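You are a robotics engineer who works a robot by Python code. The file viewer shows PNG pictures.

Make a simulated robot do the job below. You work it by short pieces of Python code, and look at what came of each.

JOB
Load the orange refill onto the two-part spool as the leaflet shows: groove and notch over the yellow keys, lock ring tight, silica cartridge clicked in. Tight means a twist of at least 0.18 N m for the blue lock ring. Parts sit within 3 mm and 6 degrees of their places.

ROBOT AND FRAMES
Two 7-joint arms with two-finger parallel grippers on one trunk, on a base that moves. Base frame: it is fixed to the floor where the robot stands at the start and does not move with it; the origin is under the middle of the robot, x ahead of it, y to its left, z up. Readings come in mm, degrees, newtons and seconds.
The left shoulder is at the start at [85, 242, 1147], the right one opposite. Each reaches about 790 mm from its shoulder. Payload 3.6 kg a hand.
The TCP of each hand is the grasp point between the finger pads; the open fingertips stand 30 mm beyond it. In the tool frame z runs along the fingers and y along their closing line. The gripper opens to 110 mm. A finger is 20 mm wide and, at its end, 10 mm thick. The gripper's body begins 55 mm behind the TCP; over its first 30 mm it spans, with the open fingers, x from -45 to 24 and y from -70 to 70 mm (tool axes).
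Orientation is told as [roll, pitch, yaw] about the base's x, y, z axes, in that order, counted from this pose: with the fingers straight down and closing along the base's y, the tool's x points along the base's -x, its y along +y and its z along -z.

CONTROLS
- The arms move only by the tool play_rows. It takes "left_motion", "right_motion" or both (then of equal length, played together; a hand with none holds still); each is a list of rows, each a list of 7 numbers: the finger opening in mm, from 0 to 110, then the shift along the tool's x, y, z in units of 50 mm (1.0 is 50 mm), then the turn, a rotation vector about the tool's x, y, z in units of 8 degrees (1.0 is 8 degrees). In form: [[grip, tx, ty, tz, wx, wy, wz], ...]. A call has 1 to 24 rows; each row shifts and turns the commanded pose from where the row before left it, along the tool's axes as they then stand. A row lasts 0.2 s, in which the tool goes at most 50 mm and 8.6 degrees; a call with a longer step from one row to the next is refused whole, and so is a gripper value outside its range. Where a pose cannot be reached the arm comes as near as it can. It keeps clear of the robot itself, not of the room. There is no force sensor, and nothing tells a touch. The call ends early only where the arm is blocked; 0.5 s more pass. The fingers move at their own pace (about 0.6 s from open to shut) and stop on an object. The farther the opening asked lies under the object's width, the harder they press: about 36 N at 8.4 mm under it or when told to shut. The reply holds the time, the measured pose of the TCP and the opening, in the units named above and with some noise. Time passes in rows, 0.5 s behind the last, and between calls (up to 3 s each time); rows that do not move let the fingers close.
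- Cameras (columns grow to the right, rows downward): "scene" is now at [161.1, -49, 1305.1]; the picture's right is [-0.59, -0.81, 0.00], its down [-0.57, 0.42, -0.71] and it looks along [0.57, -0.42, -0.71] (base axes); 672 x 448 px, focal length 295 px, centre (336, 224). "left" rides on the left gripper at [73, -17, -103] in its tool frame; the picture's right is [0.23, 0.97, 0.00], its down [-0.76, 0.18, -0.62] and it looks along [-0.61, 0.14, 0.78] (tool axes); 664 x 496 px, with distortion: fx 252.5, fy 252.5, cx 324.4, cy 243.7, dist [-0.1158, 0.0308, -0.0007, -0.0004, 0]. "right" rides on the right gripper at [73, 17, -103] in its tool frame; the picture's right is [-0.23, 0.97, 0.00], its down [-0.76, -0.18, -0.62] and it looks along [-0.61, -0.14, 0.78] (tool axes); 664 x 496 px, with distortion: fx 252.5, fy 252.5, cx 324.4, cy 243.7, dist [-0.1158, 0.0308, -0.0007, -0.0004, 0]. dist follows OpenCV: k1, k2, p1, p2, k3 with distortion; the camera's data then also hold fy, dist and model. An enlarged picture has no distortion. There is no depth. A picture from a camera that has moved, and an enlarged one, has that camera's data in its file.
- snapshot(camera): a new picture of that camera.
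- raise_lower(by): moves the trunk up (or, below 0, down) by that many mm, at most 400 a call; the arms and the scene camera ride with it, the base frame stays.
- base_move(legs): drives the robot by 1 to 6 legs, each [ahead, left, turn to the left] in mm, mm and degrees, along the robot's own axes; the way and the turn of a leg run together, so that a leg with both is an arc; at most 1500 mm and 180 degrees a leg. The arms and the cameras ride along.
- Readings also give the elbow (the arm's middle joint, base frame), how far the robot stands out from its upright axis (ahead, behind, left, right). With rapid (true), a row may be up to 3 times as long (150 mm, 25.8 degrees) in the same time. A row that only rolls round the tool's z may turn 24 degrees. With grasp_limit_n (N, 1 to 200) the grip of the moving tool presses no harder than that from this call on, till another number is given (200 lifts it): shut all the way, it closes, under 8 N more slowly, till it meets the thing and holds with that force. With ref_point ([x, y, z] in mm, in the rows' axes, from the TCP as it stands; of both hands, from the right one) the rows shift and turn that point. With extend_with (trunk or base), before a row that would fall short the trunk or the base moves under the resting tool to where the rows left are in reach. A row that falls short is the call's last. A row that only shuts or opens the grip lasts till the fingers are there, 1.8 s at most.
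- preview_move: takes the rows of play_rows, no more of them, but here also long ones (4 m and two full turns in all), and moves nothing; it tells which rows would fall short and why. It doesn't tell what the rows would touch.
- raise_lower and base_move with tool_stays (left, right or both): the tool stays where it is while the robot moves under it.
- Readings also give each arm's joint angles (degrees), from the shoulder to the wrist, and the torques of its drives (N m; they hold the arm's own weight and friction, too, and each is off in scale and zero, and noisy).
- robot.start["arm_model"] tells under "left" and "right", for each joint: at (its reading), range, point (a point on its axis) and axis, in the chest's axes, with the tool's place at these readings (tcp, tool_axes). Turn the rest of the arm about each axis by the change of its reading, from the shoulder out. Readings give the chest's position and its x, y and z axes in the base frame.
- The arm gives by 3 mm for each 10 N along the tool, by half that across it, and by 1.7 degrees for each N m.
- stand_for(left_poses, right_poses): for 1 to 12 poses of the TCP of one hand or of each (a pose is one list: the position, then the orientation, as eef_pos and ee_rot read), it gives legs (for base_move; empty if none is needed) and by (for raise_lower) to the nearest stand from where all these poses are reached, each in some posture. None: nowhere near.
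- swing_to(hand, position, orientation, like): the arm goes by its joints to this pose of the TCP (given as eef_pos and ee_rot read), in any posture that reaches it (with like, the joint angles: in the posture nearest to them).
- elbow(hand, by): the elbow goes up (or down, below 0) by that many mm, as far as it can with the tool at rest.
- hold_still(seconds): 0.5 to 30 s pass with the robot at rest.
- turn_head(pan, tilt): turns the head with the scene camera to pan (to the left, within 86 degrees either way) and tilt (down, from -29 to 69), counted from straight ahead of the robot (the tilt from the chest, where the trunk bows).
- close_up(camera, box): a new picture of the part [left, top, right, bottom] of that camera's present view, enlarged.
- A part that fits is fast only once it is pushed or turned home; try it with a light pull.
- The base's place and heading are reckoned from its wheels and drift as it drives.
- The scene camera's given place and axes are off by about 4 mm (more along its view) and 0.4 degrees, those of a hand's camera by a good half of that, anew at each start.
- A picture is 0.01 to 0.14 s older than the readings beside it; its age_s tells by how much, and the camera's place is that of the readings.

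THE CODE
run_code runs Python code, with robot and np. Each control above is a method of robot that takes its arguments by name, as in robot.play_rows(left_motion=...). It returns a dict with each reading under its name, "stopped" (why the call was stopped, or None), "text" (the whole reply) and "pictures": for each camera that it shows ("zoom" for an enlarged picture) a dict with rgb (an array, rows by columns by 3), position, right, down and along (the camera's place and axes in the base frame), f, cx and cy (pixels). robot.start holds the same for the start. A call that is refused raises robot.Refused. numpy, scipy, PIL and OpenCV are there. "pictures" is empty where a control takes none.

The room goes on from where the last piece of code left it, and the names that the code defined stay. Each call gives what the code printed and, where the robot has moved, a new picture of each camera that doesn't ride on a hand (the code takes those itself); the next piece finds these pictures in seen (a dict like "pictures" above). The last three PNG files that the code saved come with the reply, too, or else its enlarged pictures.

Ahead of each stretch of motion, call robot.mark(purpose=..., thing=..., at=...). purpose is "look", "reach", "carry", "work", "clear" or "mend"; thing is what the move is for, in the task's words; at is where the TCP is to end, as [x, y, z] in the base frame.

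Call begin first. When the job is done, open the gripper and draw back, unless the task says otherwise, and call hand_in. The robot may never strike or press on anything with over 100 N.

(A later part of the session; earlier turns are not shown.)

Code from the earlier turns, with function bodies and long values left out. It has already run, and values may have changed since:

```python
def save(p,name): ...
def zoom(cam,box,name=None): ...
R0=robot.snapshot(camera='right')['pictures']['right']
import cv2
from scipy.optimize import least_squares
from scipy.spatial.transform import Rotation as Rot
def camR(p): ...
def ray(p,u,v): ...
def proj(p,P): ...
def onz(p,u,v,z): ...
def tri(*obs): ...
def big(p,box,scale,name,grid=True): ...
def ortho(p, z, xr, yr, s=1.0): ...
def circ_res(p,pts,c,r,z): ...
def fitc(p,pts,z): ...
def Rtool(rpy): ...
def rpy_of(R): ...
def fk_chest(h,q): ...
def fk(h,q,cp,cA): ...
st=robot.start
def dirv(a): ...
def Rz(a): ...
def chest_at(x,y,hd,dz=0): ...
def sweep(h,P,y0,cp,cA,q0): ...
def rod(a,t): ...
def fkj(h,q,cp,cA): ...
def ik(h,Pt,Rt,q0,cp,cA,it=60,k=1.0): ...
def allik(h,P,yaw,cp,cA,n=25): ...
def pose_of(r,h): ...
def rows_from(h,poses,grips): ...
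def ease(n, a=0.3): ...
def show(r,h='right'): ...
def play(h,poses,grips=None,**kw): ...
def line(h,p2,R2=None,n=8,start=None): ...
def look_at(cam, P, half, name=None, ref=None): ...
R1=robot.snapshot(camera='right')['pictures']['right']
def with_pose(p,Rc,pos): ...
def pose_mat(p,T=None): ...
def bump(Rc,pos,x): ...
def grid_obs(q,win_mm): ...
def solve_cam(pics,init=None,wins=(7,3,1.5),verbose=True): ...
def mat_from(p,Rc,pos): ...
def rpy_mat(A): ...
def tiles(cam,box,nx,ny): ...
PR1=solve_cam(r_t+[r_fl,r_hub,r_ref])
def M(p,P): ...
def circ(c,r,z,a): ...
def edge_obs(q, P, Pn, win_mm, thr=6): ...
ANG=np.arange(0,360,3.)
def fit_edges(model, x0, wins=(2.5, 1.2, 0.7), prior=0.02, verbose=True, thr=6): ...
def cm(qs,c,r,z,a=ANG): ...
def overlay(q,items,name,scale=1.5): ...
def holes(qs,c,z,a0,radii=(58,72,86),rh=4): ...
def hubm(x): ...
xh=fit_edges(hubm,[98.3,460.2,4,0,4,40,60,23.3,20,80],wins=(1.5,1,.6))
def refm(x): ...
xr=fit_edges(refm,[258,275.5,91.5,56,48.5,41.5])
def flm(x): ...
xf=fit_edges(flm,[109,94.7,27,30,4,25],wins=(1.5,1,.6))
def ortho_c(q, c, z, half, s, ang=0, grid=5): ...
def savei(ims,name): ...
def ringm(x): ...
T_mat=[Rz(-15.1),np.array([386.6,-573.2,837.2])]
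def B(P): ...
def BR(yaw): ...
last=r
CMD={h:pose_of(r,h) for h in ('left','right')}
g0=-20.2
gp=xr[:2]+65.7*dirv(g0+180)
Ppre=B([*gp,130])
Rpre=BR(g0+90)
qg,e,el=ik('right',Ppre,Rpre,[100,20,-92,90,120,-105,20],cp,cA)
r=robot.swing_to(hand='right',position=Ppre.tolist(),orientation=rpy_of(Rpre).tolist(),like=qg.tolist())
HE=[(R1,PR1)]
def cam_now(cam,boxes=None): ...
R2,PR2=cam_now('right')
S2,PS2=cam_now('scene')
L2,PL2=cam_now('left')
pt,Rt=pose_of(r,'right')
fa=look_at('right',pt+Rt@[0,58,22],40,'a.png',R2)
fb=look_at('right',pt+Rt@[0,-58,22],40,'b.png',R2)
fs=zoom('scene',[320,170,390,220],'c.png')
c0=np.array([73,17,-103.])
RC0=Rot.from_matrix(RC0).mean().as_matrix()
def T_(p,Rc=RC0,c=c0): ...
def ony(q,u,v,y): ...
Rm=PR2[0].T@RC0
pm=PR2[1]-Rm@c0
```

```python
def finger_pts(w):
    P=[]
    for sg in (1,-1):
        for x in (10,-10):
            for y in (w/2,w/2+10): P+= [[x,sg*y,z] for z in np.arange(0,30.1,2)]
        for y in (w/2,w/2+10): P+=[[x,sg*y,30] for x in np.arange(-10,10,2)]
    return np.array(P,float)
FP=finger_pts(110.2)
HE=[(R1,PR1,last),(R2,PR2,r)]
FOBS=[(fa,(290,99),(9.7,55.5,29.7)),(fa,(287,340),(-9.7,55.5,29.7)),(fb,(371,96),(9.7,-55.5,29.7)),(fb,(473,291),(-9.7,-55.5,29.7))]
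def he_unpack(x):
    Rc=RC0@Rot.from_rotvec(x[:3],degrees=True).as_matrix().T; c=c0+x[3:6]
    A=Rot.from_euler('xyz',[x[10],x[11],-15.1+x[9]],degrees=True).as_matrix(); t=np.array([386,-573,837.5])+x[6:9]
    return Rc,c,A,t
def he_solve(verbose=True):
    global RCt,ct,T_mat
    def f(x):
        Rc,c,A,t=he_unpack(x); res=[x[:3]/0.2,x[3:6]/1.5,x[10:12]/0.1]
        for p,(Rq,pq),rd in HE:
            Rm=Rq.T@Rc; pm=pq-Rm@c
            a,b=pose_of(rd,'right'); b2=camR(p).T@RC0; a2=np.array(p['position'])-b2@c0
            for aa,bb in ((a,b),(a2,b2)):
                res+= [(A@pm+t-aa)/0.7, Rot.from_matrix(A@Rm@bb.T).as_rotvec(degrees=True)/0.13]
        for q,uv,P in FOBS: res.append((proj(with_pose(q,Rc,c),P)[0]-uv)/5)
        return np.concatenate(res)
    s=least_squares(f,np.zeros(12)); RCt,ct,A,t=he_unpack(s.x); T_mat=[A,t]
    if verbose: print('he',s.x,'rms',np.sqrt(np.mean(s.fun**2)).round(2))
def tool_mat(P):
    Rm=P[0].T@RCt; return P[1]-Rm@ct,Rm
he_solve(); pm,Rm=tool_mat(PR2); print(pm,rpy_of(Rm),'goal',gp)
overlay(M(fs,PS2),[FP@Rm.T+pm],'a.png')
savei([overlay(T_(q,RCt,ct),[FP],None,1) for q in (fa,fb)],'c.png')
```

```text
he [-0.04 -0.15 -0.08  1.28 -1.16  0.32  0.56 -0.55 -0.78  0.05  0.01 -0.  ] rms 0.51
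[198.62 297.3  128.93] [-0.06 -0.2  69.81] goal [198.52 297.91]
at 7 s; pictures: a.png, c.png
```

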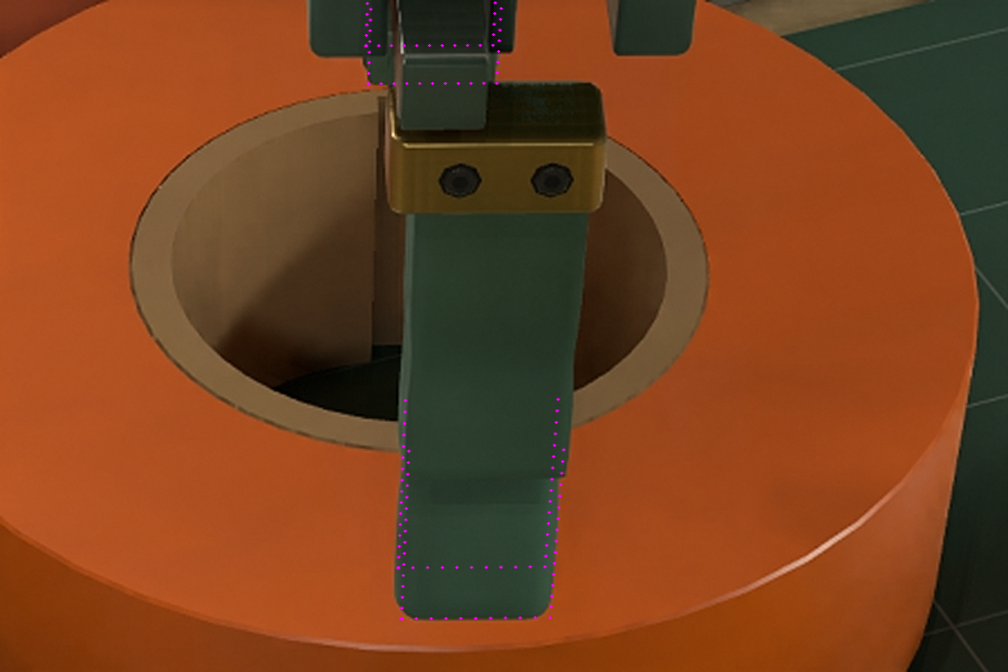

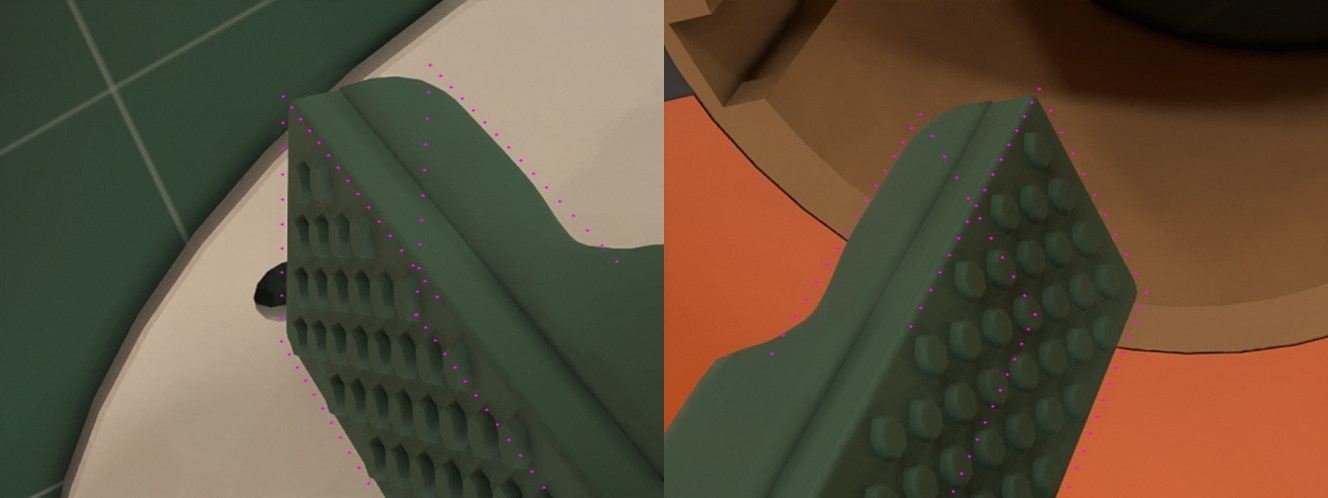

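```python
CMD['right']=(pm,Rm)   # from here on the right hand's poses are kept in the mat frame
def RT(yaw): return Rtool([0,0,yaw])
yaw_pick=g0+90
P=line('right',[*gp,71.0],RT(yaw_pick),n=5)
r=play('right',P+[P[-1],P[-1]],[90,72,70,70,70,70,0])
print(r['text'])
R3,PR3=cam_now('right'); print(tool_mat(PR3)[0],rpy_of(tool_mat(PR3)[1])); save(R3,'a.png')
```

```text
t 9.2 stopped None | right [656.1, -337.6, 908.3] [0.3, 0.0, 54.8] w 49.6 
  q [92.0, 59.5, -87.0, 98.4, 118.2, -104.4, 16.9] tau [16.78, 1.31, 6.14, -0.21, -0.23, 0.09, -0.03] elbow [416.3, -493.5, 1121.7]
t: 9.2
left_eef_pos: [517.2, 171.1, 1111.9]
left_ee_rot: [0.0, 0.0, 0.1]
left_width: 110.0
left_joint angles: [138.0, 45.7, -99.8, 124.6, 156.4, -109.5, 112.0]
left_joint torques: [10.73, -2.72, 4.77, -1.2, -0.19, 0.07, -0.19]
left_elbow: [426.6, 444.9, 1290.0]
right_eef_pos: [656.1, -337.6, 908.3]
right_ee_rot: [0.3, 0.0, 54.8]
right_width: 49.6
right_joint angles: [92.0, 59.5, -87.0, 98.4, 118.2, -104.4, 16.9]
right_joint torques: [16.78, 1.31, 6.14, -0.21, -0.23, 0.09, -0.03]
right_elbow: [416.3, -493.5, 1121.7]
right joints allow a turn about the tool's z of: [160.0, -220.0]
trunk travel left (down, up): [-262.0, 501.0]
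robot x, y, heading: [148.1, 1.1, -0.2]
stands out: [568.0, 288.0, 511.0, 563.0]
chest position: [214.5, 0.9, 1148.0]
chest axes: [[0.983, 0.0002, -0.1835], [-0.0002, 1.0, 0.0], [0.1835, 0.0, 0.983]]
head pan, tilt: [-36.3, 45.0]
n 183 med 0.029 inl 1.0 pos [158.51 232.6  174.07]
[198.69 297.12  71.43] [ 0.21 -0.07 69.82]
at 9 s; pictures: scene, a.png
```

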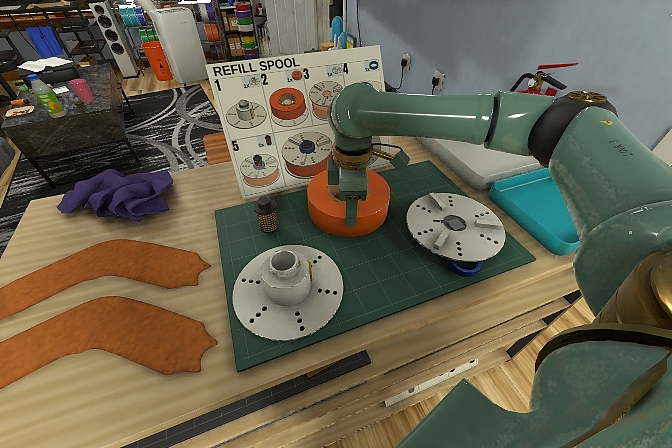

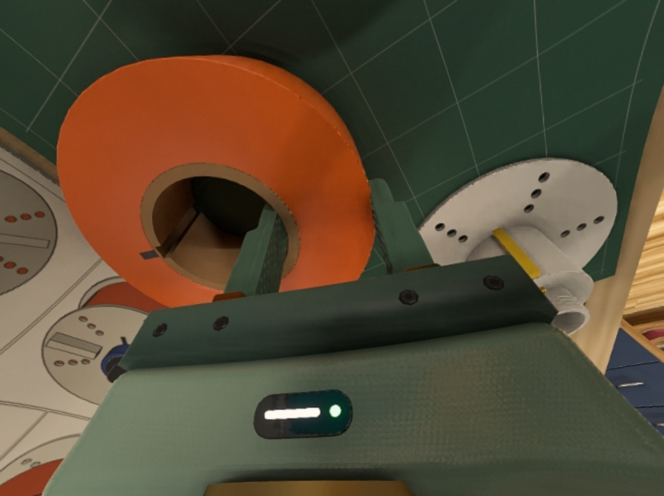

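```python
HE.append((R3,PR3,r))
robot.mark(purpose='carry',thing='orange refill',at=B([xh[0],xh[1]+65.7,92]).round(1).tolist())
r=play('right',line('right',[*gp,101.0],n=4))
R4,PR4=cam_now('right'); pm,Rm=tool_mat(PR4); print(pm,rpy_of(Rm))
def pose6(x): return Rot.from_euler('xyz',x[3:6],degrees=True).as_matrix(),np.array(x[:3])
def xf_items(items,R_,t): return [(q,P@R_.T+t,Pn@R_.T+t) for q,P,Pn in items]
def seg(qs,a,b,n=12):
    s=np.linspace(0.1,0.9,n)[:,None]; a=np.array(a,float);b=np.array(b,float); return [(q,a+(b-a)*s,a+(b-a)*(s+.01)) for q in qs]
def refill_items(qs):
    # origin: top centre, x toward the groove
    it=cm(qs,(0,0),91.5,0)+cm(qs,(0,0),48,0)+cm(qs,(0,0),41,0,np.arange(12,350,3.))
    it+=seg(qs,(48,3,0),(60,3,0),25)+seg(qs,(48,-3,0),(60,-3,0),25)
    return it
def fit_refill(qs,x0,wins=(4,2,1,.6)):
    it=refill_items(qs); return fit_edges(lambda x:xf_items(it,*pose6(x)),x0,wins=wins)
S4,PS4=cam_now('scene')
rz=M(zoom('right',[40,40,400,310]),PR4); sz=M(look_at('scene',B([*xr[:2],60]),62,None,S4),PS4)
x4=fit_refill([rz,sz],[*xr[:2],84,0,0,g0])
it=[m[1] for m in xf_items(refill_items([0]),*pose6(x4))]
overlay(rz,it,'a.png');overlay(sz,it,'b.png')
print('in tool',Rm.T@(x4[:3]-pm))
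```

```text
t 11.2 stopped None | right [656.2, -337.8, 937.2] [0.4, 0.3, 54.8] w 49.6 
  q [96.0, 59.9, -86.8, 99.3, 123.0, -109.3, 19.8] tau [23.33, 0.9, 9.17, 0.14, -0.58, -0.19, -0.06] elbow [415.9, -497.6, 1132.8]
n 170 med 0.041 inl 0.99 pos [158.62 232.98 204.16]
[198.64 297.27 101.32] [ 0.27  0.07 69.79]
n 814 med 0.023 inl 0.98 pos [-209.11  486.75  467.29]
n 483 med 0.087 [260.37 275.13  85.23  -0.18   0.22 -20.25]
in tool [ -0.56 -65.66  15.78]
at 11 s; pictures: scene, a.png, b.png
```

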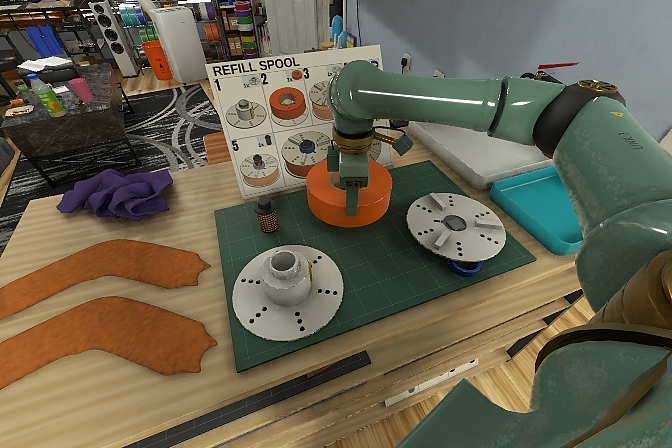

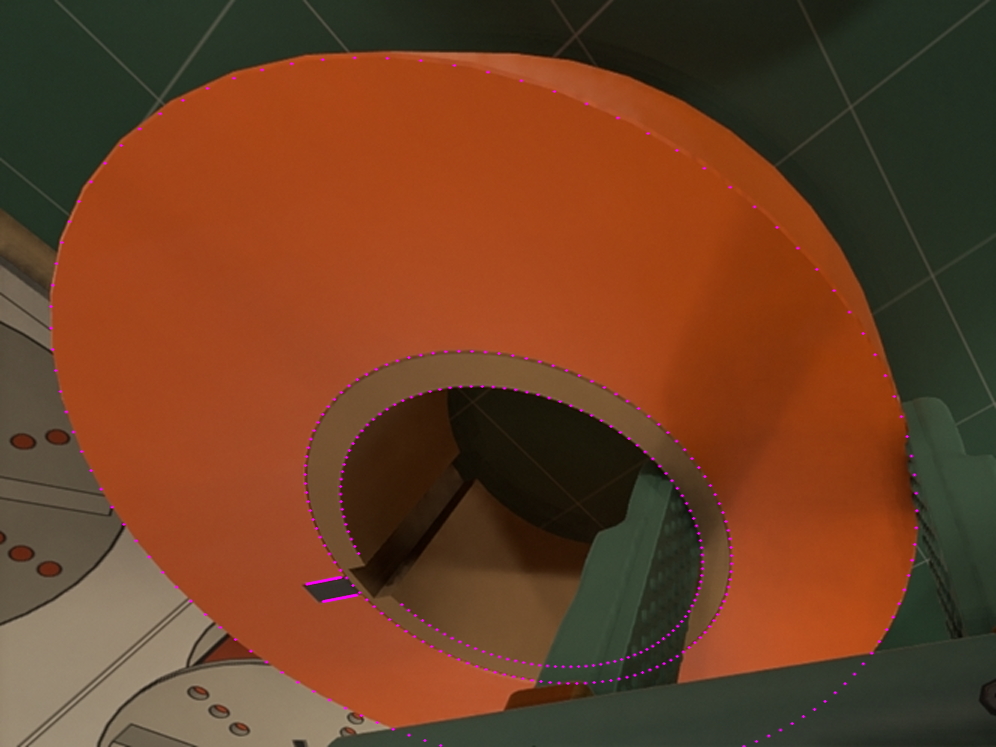

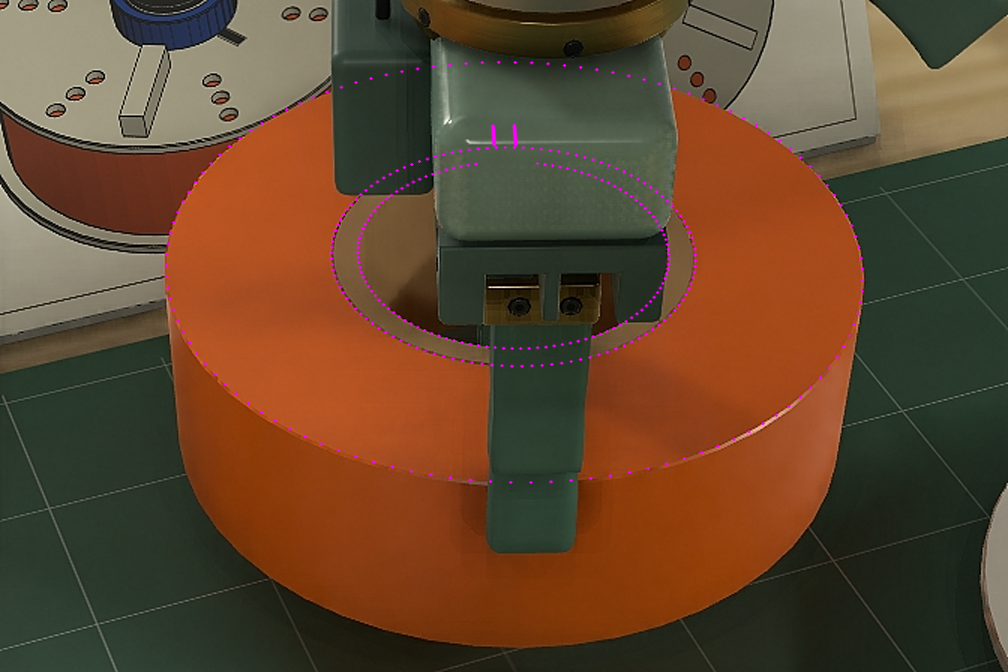

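```python
HE.append((R4,PR4,r))
def sstep(t,a,b): x=np.clip((t-a)/(b-a),0,1); return x*x*(3-2*x)
def resample(fn,vmax=35,wmax=7.5,a=0.25,nmin=3,roll=None):
    ts=np.linspace(0,1,400); ps=[fn(t) for t in ts]
    c=[0]
    for (p1,R1_),(p2,R2_) in zip(ps[:-1],ps[1:]):
        c.append(c[-1]+max(np.linalg.norm(p2-p1)/vmax,np.degrees(np.linalg.norm(cv2.Rodrigues(R1_.T@R2_)[0]))/wmax)+1e-9)
    c=np.array(c); n=max(nmin,int(np.ceil(c[-1])))
    while np.diff(np.r_[0,ease(n,a)]).max()*c[-1]>1: n+=1
    tt=np.interp(ease(n,a)*c[-1],c,ts); return [fn(t) for t in tt],tt
def arc_path(p0,y0,p1,y1,ztop,off=(0,0,0),tl=(0.18,0.85),up=0.4,dn=0.72):
    # p: the carried point; off: that point in the tool frame
    p0=np.array(p0,float);p1=np.array(p1,float)
    def fn(t):
        s=sstep(t,*tl); xy=p0[:2]+(p1-p0)[:2]*s
        z=p0[2]+(ztop-p0[2])*sstep(t,0,up)+(p1[2]-ztop)*sstep(t,dn,1)
        R_=RT(y0+(y1-y0)*s); return np.r_[xy,z]-R_@np.array(off,float),R_
    return fn
off=np.array([-0.5,-65.7,15.8]); Hc=xh[:2]
p0=CMD['right'][0]+CMD['right'][1]@off
fn=arc_path(p0,yaw_pick,[*Hc,55.8+67],0.05,55.8+97,off)
P,tt=resample(fn,vmax=35)
print(len(P))
for p,R_ in P:
    c=p+R_@off; print(c.round(0),round(rpy_of(R_)[2]),'bottom',round(c[2]-55.8),'to hub',np.hypot(*(c[:2]-Hc)).round(0),'to cart',np.hypot(*(c[:2]-[262,460])).round(0))
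print(robot.preview_move(right_motion=rows_from('right',P,[0]*len(P)))['text'])
```

```text
14
[260. 276.  95.] 70 bottom 39 to hub 245.0 to cart 184.0
[260. 276. 115.] 70 bottom 59 to hub 245.0 to cart 184.0
[251. 286. 137.] 66 bottom 82 to hub 232.0 to cart 174.0
[235. 305. 150.] 59 bottom 94 to hub 206.0 to cart 157.0
[218. 324. 153.] 52 bottom 97 to hub 181.0 to cart 143.0
[201. 343. 153.] 44 bottom 97 to hub 156.0 to cart 132.0
[185. 362. 153.] 37 bottom 97 to hub 130.0 to cart 125.0
[168. 381. 153.] 30 bottom 97 to hub 105.0 to cart 123.0
[151. 400. 153.] 23 bottom 97 to hub 80.0 to cart 126.0
[135. 419. 153.] 16 bottom 97 to hub 54.0 to cart 134.0
[118. 438. 153.] 8 bottom 97 to hub 29.0 to cart 146.0
[103. 455. 149.] 2 bottom 93 to hub 7.0 to cart 159.0
[ 99. 460. 133.] 0 bottom 77 to hub 0.0 to cart 163.0
[ 99. 460. 123.] 0 bottom 67 to hub 0.0 to cart 163.0
every row is in reach
at 11 s; pictures: scene
```

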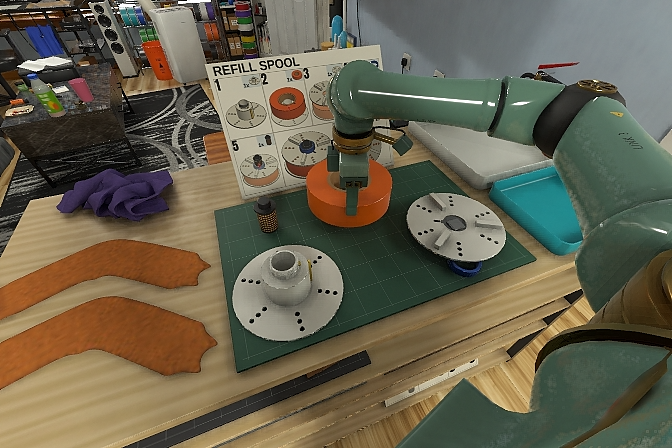

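```python
P=P[:-2]+[(P[-2][0]+[0,0,5],P[-2][1]),(P[-1][0]+[0,0,5],P[-1][1]),P[-1]]
r=play('right',P)
R5,PR5=cam_now('right'); pm,Rm=tool_mat(PR5); print(pm,rpy_of(Rm))
S5,PS5=cam_now('scene'); L5,PL5=cam_now('left')
rz=M(zoom('right',[40,40,400,310]),PR5); sz=M(look_at('scene',B([*Hc,70]),95,None,S5),PS5); lz=M(zoom('left',[0,30,220,250]),PL5)
x5=fit_refill([rz,sz,lz],[*(pm+Rm@off),0,0,-90])
it=[m[1] for m in xf_items(refill_items([0]),*pose6(x5))]+[circ(Hc,23,80,ANG),circ(Hc,20,80,ANG)]
overlay(rz,it,'a.png');overlay(sz,it,'b.png');overlay(lz,it,'c.png')
R_,t_=pose6(x5); print('bottom centre',t_+R_@[0,0,-55.8],'hub',Hc,'in tool',Rm.T@(x5[:3]-pm))
```

```text
t 14.9 stopped None | right [617.6, -90.2, 976.8] [0.2, 0.1, -15.1] w 49.6 
  q [115.6, 26.9, -104.3, 104.8, 129.8, -95.0, 118.9] tau [23.61, 0.68, 8.24, -1.99, -0.14, -0.36, -0.03] elbow [513.2, -357.5, 1214.7]
n 276 med 0.028 inl 0.99 pos [ 24.   543.15 242.68]
[ 98.13 527.3  139.89] [ 0.1   0.06 -0.14]
n 865 med 0.025 inl 0.98 pos [-209.49  487.06  467.38]
n 169 med 0.039 inl 0.93 pos [-133.92  717.2   379.92]
n 791 med 0.1 [ 98.45 461.77 124.2   -0.17   0.28 -90.28]
bottom centre [ 98.29 462.04  68.4 ] hub [ 98.75 460.31] in tool [ -0.5  -65.56  15.58]
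at 15 s; pictures: scene, a.png, b.png, c.png
```

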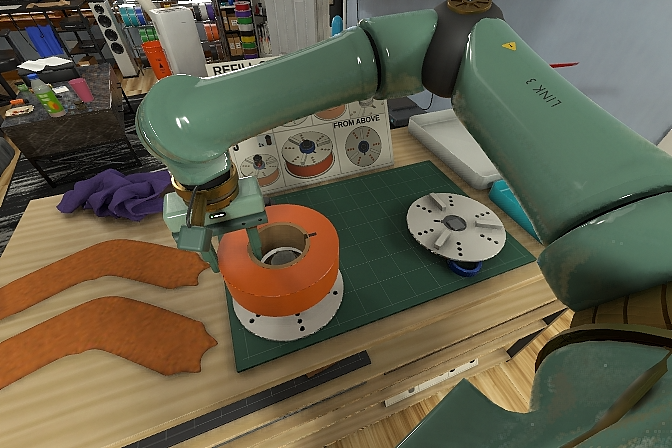

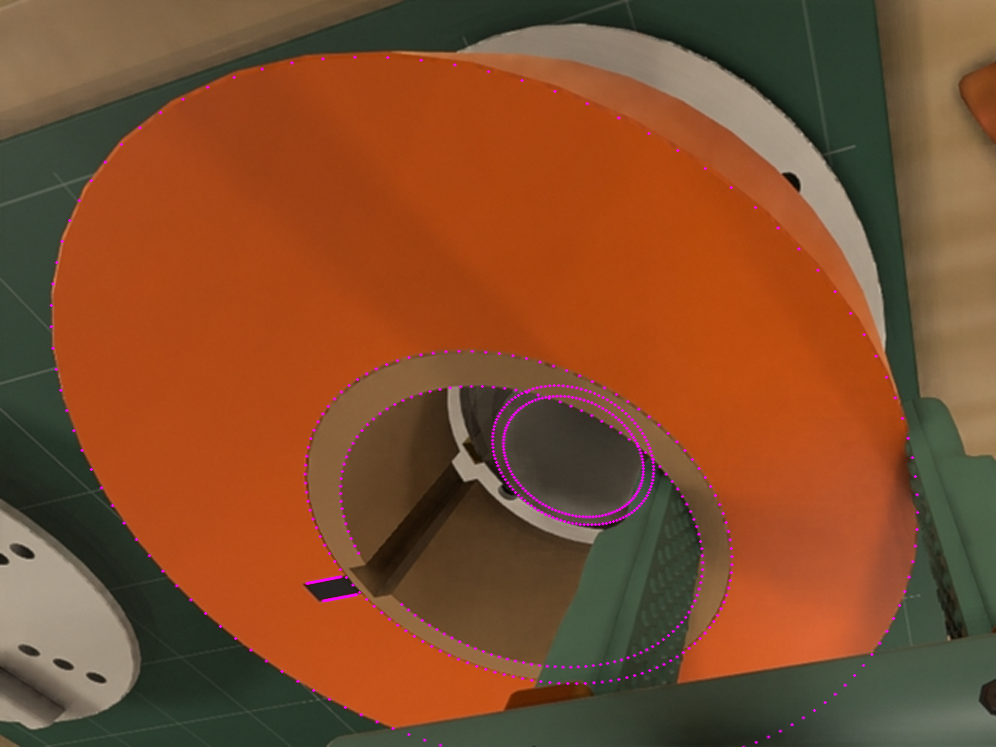

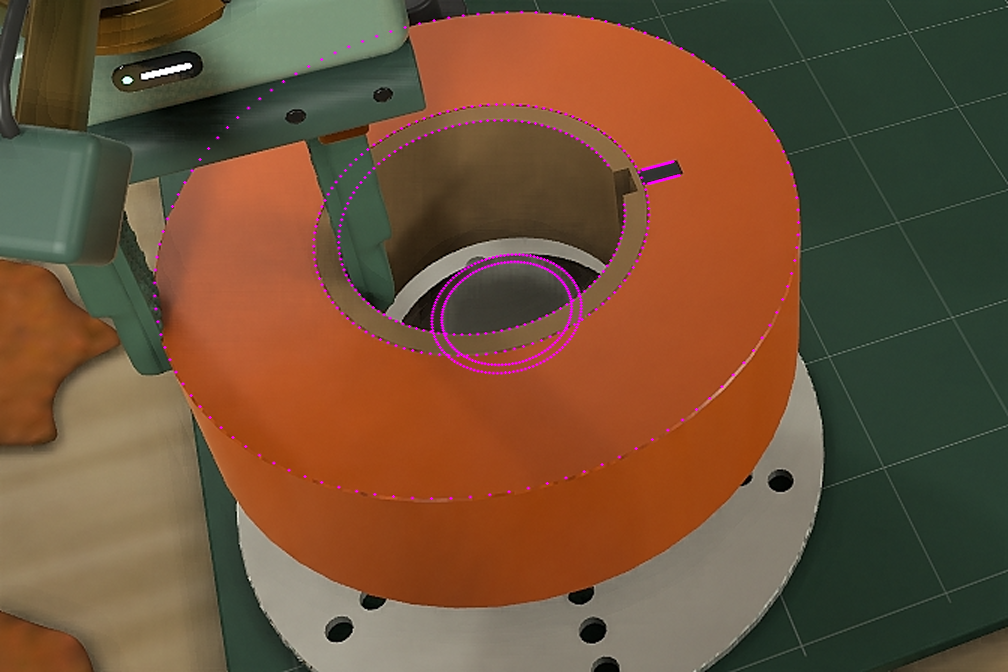

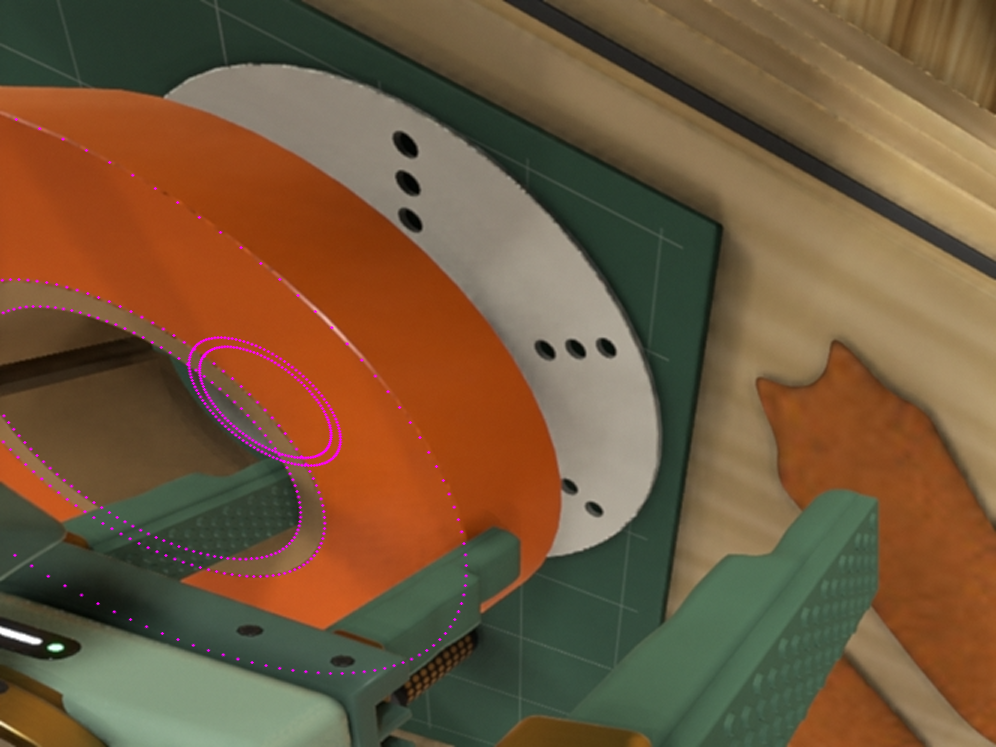

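```python
HE.append((R5,PR5,r))
def corrected(Rob,tob,Rgoal,tgoal):
    # commanded pose that takes the held thing from its measured pose to the goal
    p,R_=CMD['right']; dR=Rgoal@Rob.T
    return np.array(tgoal)+dR@(p-tob), dR@R_
CMD['right']=(pm,Rm)
pg,Rg=corrected(*pose6(x5),Rz(-90),[*Hc,55.8+64.5])
P=[(pg,Rg),(pg-[0,0,2],Rg),(pg-[0,0,6],Rg),(pg-[0,0,11],Rg)]
r=play('right',P)
def meas_refill(x0=None):
    global pm,Rm,rz,sz,Rn,PRn
    Rn,PRn=cam_now('right'); pm,Rm=tool_mat(PRn); print('tool',pm,rpy_of(Rm),'cmd',CMD['right'][0])
    Sn,PSn=cam_now('scene')
    rz=M(zoom('right',[40,40,400,310]),PRn); sz=M(look_at('scene',B([*Hc,50]),95,None,Sn),PSn)
    x=fit_refill([rz,sz],x0 if x0 is not None else [*(pm+Rm@off),0,0,-90])
    R_,t_=pose6(x); print('bottom centre',t_+R_@[0,0,-55.8],'in tool',Rm.T@(x[:3]-pm)); return x
x6=meas_refill()
zoom('right',[150,150,290,255],'a.png')
```

```text
t 16.7 stopped None | right [618.6, -92.7, 961.3] [-0.2, 0.3, -14.7] w 49.6 
  q [113.8, 27.0, -105.0, 104.8, 127.6, -94.1, 118.3] tau [24.17, 0.71, 8.02, -1.87, -0.08, -0.59, -0.08] elbow [520.8, -356.1, 1204.7]
n 298 med 0.027 inl 0.98 pos [ 24.75 541.14 226.92]
tool [ 98.85 525.25 124.11] [-0.32  0.16  0.4 ] cmd [ 98.06 525.92 124.67]
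n 871 med 0.025 inl 0.99 pos [-209.42  487.26  467.36]
n 628 med 0.069 [ 99.67 459.6  108.83  -0.22  -0.13 -89.63]
bottom centre [ 99.46 459.48  53.03] in tool [ -0.41 -65.57  15.65]
at 17 s; pictures: scene, a.png
```

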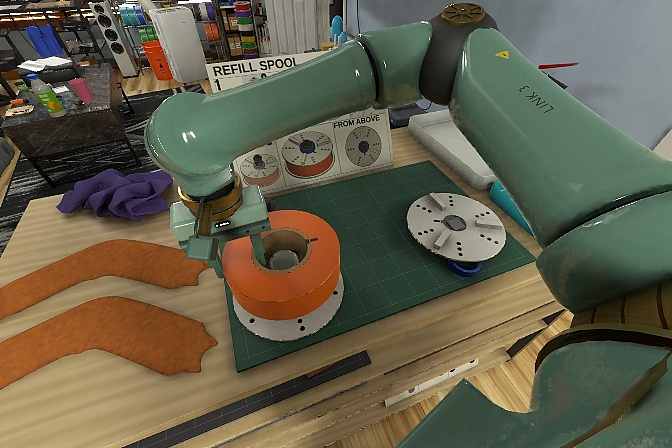

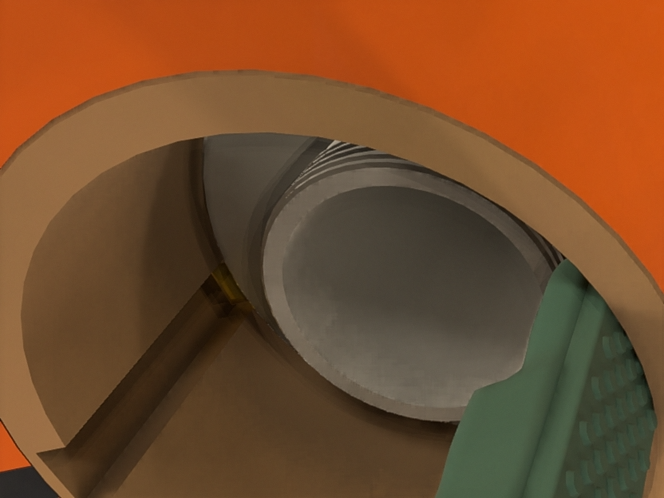

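```python
p,R_=CMD['right']
P=line('right',p+[-0.5,0.5,-32.7],Rz(-0.3)@R_,n=6)
r=play('right',P)
x7=meas_refill()
r=play('right',[CMD['right']]*2,0,grasp_limit_n=7)
x8=meas_refill()
```

```text
t 18.3 stopped None | right [618.3, -90.2, 928.0] [-0.6, 0.2, -15.2] w 49.6 
  q [110.0, 26.2, -106.5, 104.3, 122.6, -91.5, 118.5] tau [24.66, -0.24, 7.98, -1.38, -0.04, -0.47, 0.02] elbow [522.4, -352.3, 1182.8]
n 276 med 0.025 inl 0.98 pos [ 24.1  542.71 193.83]
tool [ 98.1  525.93  91.1 ] [-0.51  0.15 -0.02] cmd [ 97.56 526.42  91.97]
n 919 med 0.025 inl 0.99 pos [-209.39  487.14  467.38]
n 646 med 0.067 [ 98.41 460.29  76.02  -0.28  -0.35 -90.03]
bottom centre [ 98.13 459.96  20.22] in tool [ -0.37 -65.5   15.66]
t 18.9 stopped None | right [617.2, -92.0, 927.6] [-1.2, 0.0, -14.9] w 50.7 
  q [110.2, 25.9, -106.8, 104.2, 123.0, -92.0, 118.6] tau [23.06, -0.02, 8.62, -1.55, -0.07, 0.15, -0.07] elbow [526.0, -354.6, 1190.7]
n 314 med 0.023 inl 0.99 pos [ 23.4  543.45 193.37]
tool [ 97.69 525.49  91.05] [-1.3   0.02  0.16] cmd [ 97.56 526.42  91.97]
n 928 med 0.024 inl 0.99 pos [-209.57  487.12  467.45]
n 592 med 0.086 [ 98.19 459.18  72.14   0.33   2.49 -83.56]
bottom centre [ 98.24 461.62  16.39] in tool [ -0.32 -65.86  20.41]
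at 19 s; pictures: scene, 178_zoom.png, 179_zoom.png, 180_zoom.png
```

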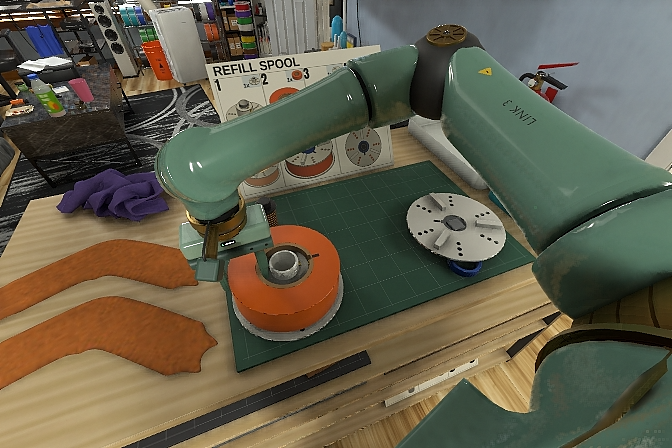

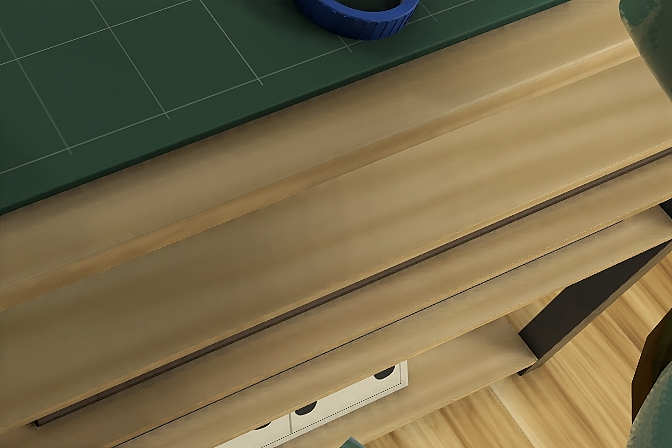

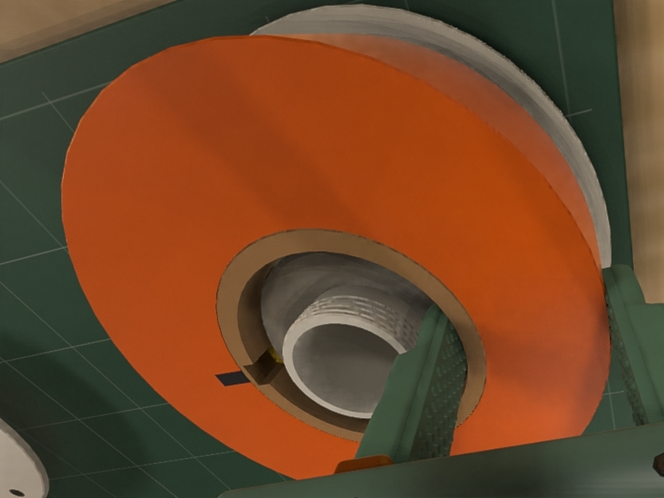

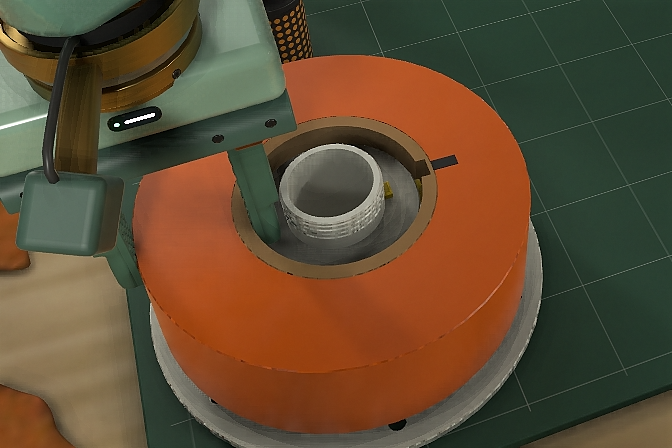

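```python
r=play('right',[CMD['right']]*3,0,grasp_limit_n=2.5)
rz=zoom('right',[40,40,400,310],'a.png')
r=play('right',[CMD['right']]*1,57)
x8=meas_refill([*Hc,60,0,0,-90])
it=[m[1] for m in xf_items(refill_items([0]),*pose6(x8))]+[circ(Hc,23,80,ANG),circ(Hc,20,80,ANG)]
overlay(rz,it,'b.png');overlay(sz,it,'c.png')
```

```text
t 20.5 stopped None | right [616.7, -92.5, 927.6] [-0.2, 0.0, -14.9] w 33.8 
  q [109.9, 26.8, -106.4, 104.8, 122.1, -91.1, 118.1] tau [18.39, 0.57, 5.45, -0.93, -0.18, -0.11, -0.04] elbow [521.8, -356.2, 1182.9]
t 22.5 stopped None | right [617.5, -91.8, 927.4] [-0.2, 0.2, -15.2] w 57.2 
  q [109.8, 26.5, -106.4, 104.4, 122.3, -91.1, 118.3] tau [18.86, -1.25, 5.83, -1.49, -0.07, 0.04, -0.03] elbow [522.7, -358.3, 1185.3]
n 324 med 0.016 inl 0.97 pos [ 23.66 541.57 193.86]
tool [ 97.7  525.18  91.09] [-0.22  0.12 -0.12] cmd [ 97.56 526.42  91.97]
n 942 med 0.025 inl 0.99 pos [-210.39  487.17  467.59]
n 608 med 0.072 [ 97.87 460.27  59.96  -0.09   0.09 -89.69]
bottom centre [ 97.79 460.36   4.16] in tool [ -0.38 -64.79  31.37]
at 22 s; pictures: scene, a.png, b.png, c.png
```

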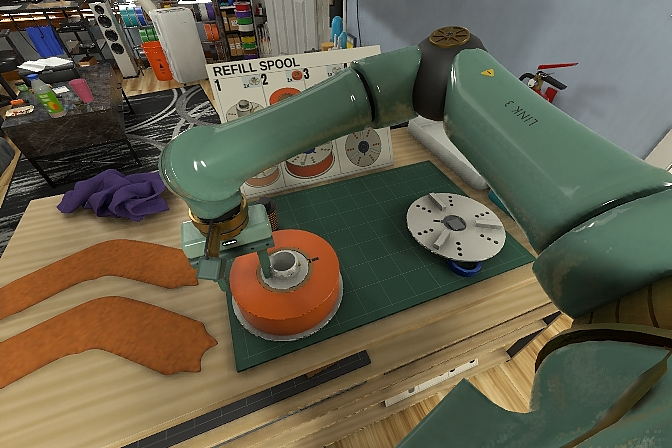

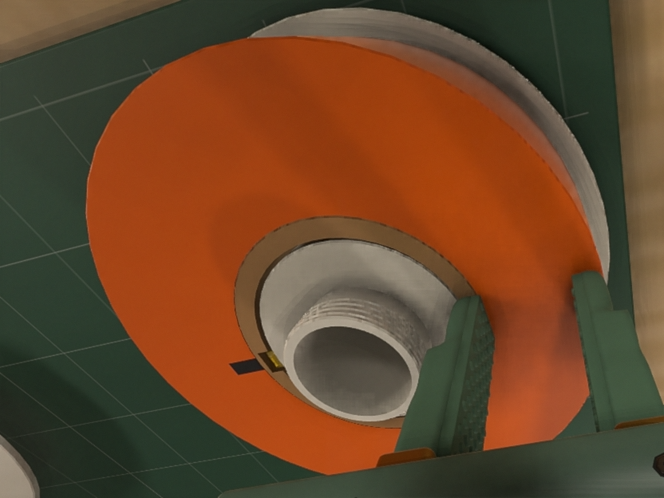

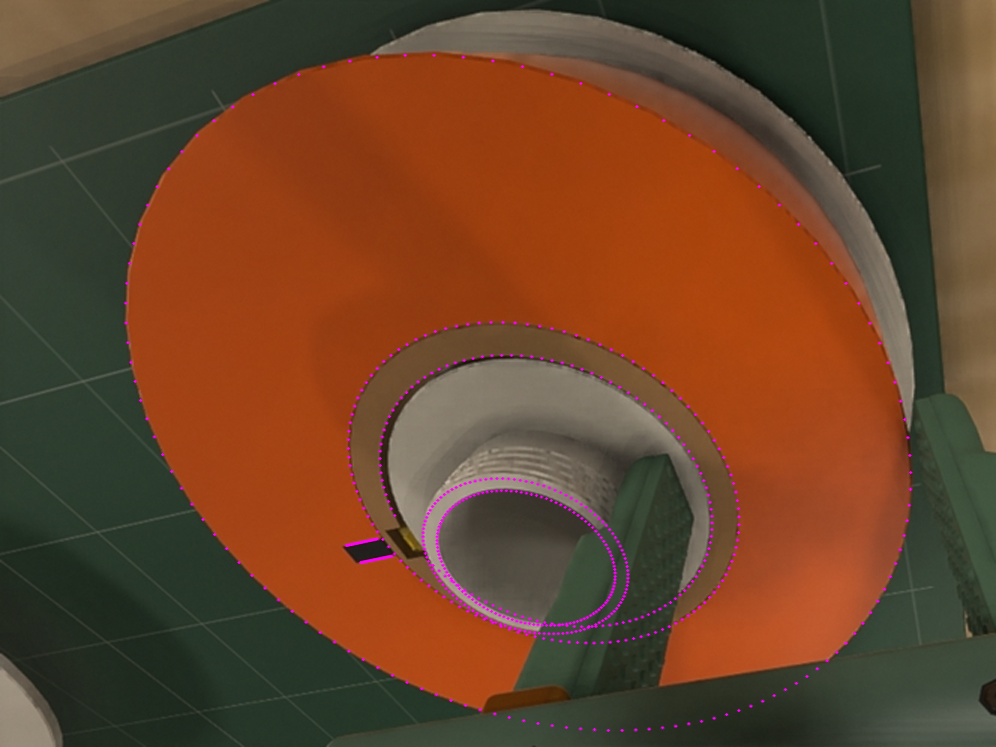

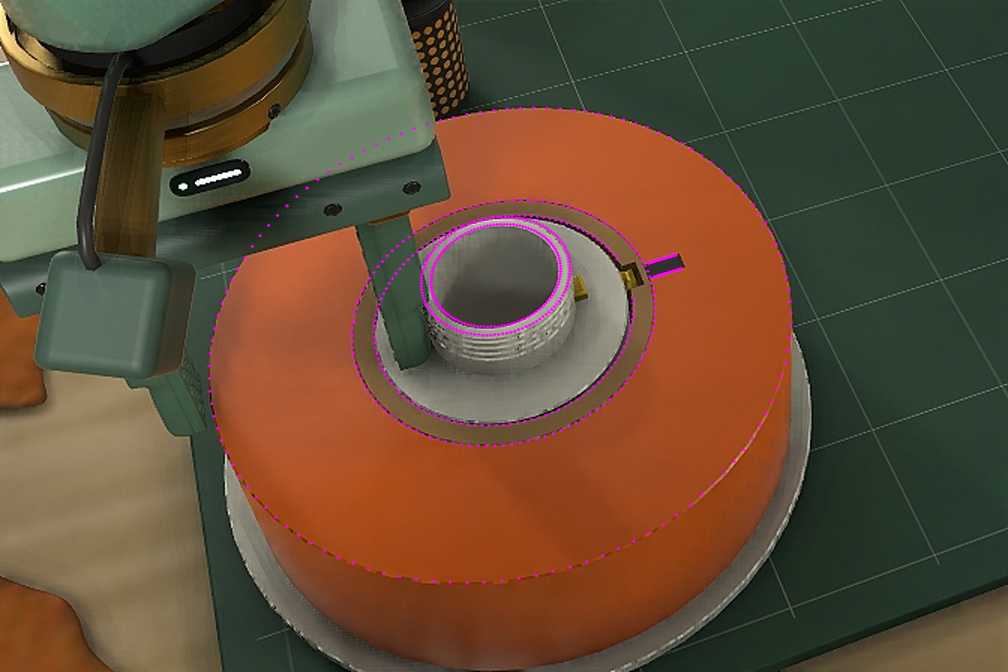

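```python
HE.append((Rn,PRn,r)); he_solve()
Fc=xf[:2]; rb=Fc+52*dirv(120.04)
p0=CMD['right'][0]; y0=rpy_of(CMD['right'][1])[2]
fn=arc_path(p0,y0,[*rb,66],120.04,138,tl=(0.1,0.9),up=0.2,dn=0.62)
P,tt=resample(fn,vmax=42,wmax=8.3,a=0.15)
g=[57 if t<0.2 else 34 for t in tt]
print(len(P))
for (p,R_),gg in zip(P,g): print(p.round(0),round(rpy_of(R_)[2]),gg,end=' | ')
pv=robot.preview_move(right_motion=rows_from('right',P,g));print(pv['text'])
```

```text
he [ 0.03 -0.22 -0.09  1.53 -1.03  0.33  0.37 -0.7  -0.47  0.09 -0.02 -0.03] rms 0.73
18
[ 98. 526. 106.] 0 57 | [ 97. 520. 133.] 2 57 | [ 96. 494. 138.] 10 34 | [ 95. 468. 138.] 18 34 | [ 95. 442. 138.] 26 34 | [ 94. 416. 138.] 34 34 | [ 93. 389. 138.] 42 34 | [ 92. 363. 138.] 50 34 | [ 91. 337. 138.] 59 34 | [ 90. 311. 138.] 67 34 | [ 89. 285. 138.] 75 34 | [ 88. 259. 138.] 83 34 | [ 87. 233. 137.] 91 34 | [ 86. 207. 132.] 99 34 | [ 85. 180. 121.] 107 34 | [ 84. 154. 103.] 115 34 | [ 84. 139.  80.] 120 34 | [ 84. 139.  66.] 120 34 | every row is in reach
at 22 s; pictures: scene
```

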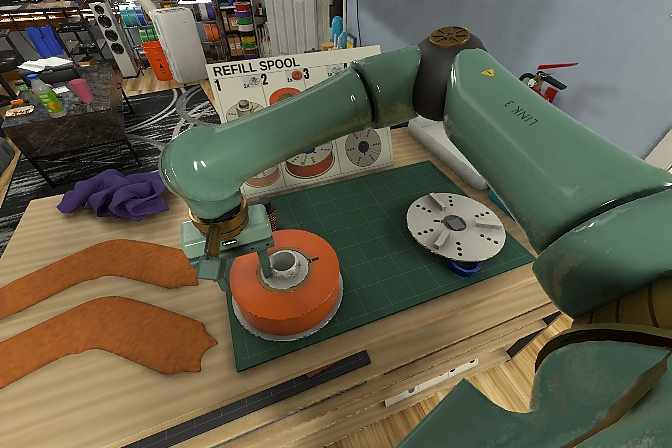

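```python
P[1]=(np.r_[p0[:2],131.],P[1][1])
robot.mark(purpose='reach',thing='top flange of the spool',at=B([*rb,58]).round(1).tolist())
r=play('right',P,34,grasp_limit_n=200)
Rn,PRn=cam_now('right'); pm,Rm=tool_mat(PRn); print('tool',pm,rpy_of(Rm),'cmd',CMD['right'][0])
save(Rn,'a.png')
Sn,PSn=cam_now('scene'); sz=M(look_at('scene',B([*rb,35]),50,'b.png',Sn),PSn)
```

```text
t 26.6 stopped None | right [505.3, -462.5, 904.7] [0.0, 0.1, 105.2] w 33.8 
  q [95.9, 95.0, -95.6, 119.7, 114.6, -97.0, -50.7] tau [6.68, 0.6, 5.65, -0.01, -0.18, 0.05, 0.02] elbow [235.8, -554.0, 1144.3]
n 419 med 0.01 inl 0.97 pos [108.75  65.67 170.4 ]
tool [ 85.01 137.89  67.58] [ -0.01   0.11 120.33] cmd [ 83.66 139.37  66.  ]
n 1014 med 0.026 inl 0.98 pos [-210.43  487.    467.57]
at 27 s; pictures: scene, a.png, b.png
```

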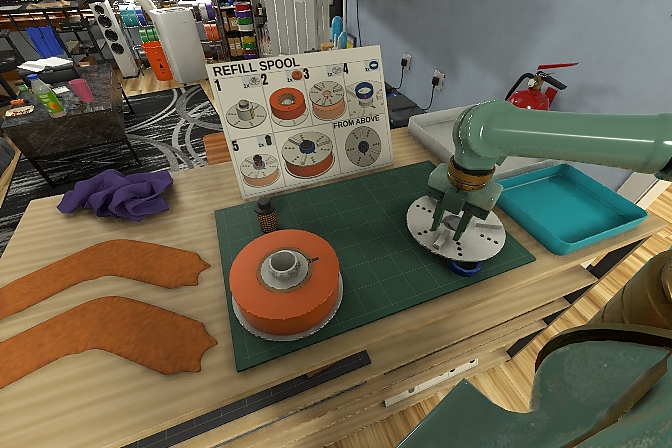

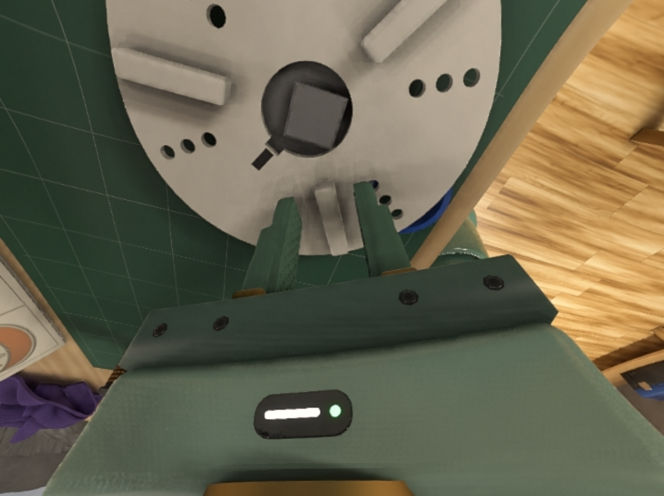

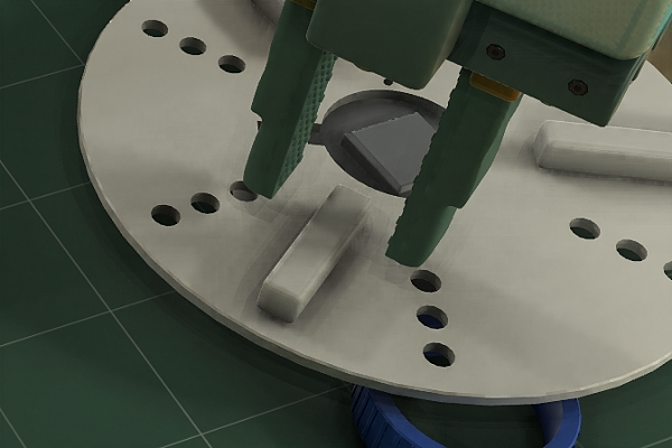

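```python
HE.append((Rn,PRn,r)); he_solve(); pm,Rm=tool_mat(PRn); print(pm,rpy_of(Rm))
rzf=M(zoom('right',[100,0,500,280]),PRn)
savei([ortho_c(rzf,Fc+45*dirv(0.04),26.1+12,20,12,0),ortho_c(rzf,Fc+45*dirv(0.04),26.1,20,12,0)],'a.png')
savei([ortho_c(rzf,Fc+45*dirv(240.04),26.1+12,20,12,240),ortho_c(rzf,Fc+45*dirv(240.04),26.1,20,12,240)],'b.png')
CMD['right']=(pm,Rm)
P=line('right',[*rb,58.0],RT(120.04),n=3)
r=play('right',P+[P[-1]],[26,24,24,0])
Rn,PRn=cam_now('right'); pm,Rm=tool_mat(PRn); print('tool',pm,rpy_of(Rm),'cmd',CMD['right'][0])
def flange_items(qs):
    # origin: top centre, x toward the notch
    it=holes(qs,(0,0),0,30,rh=4.22)+cm(qs,(0,0),24.25,0,np.arange(16,345,3.))
    it+=seg(qs,(30,3,0),(44,3,0),15)+seg(qs,(30,-3,0),(44,-3,0),15)
    return it
def fit_flange(qs,x0,wins=(2.5,1.2,.6)):
    it=flange_items(qs); return fit_edges(lambda x:xf_items(it,*pose6(x)),x0,wins=wins)
rz=M(zoom('right',[80,0,520,300]),PRn)
x9=fit_flange([rz],[*Fc,26.1,0,0,60]); offF=Rm.T@(x9[:3]-pm); print('in tool',offF)
overlay(rz,[m[1] for m in xf_items(flange_items([0]),*pose6(x9))],'c.png')
```

```text
he [ 0.02 -0.21 -0.14  1.39 -1.06  0.44  0.76 -0.73 -0.66  0.13 -0.01 -0.02] rms 0.72
[ 85.1  137.79  67.71] [ -0.01   0.1  120.29]
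t 27.9 stopped None | right [502.7, -460.6, 895.4] [0.1, 0.1, 104.7] w 11.3 
  q [94.9, 94.8, -96.5, 119.9, 112.9, -95.1, -50.5] tau [7.37, 1.64, 5.9, -0.1, -0.11, -0.03, -0.04] elbow [236.1, -556.9, 1141.3]
n 357 med 0.009 inl 0.99 pos [106.41  67.3  161.  ]
tool [ 83.19 139.58  58.32] [  0.13   0.06 119.75] cmd [ 83.66 139.37  58.  ]
n 374 med 0.047 [109.56  94.43  26.03  -0.03   0.04  60.06]
in tool [52.24 -0.57 32.35]
at 28 s; pictures: scene, a.png, b.png, c.png
```

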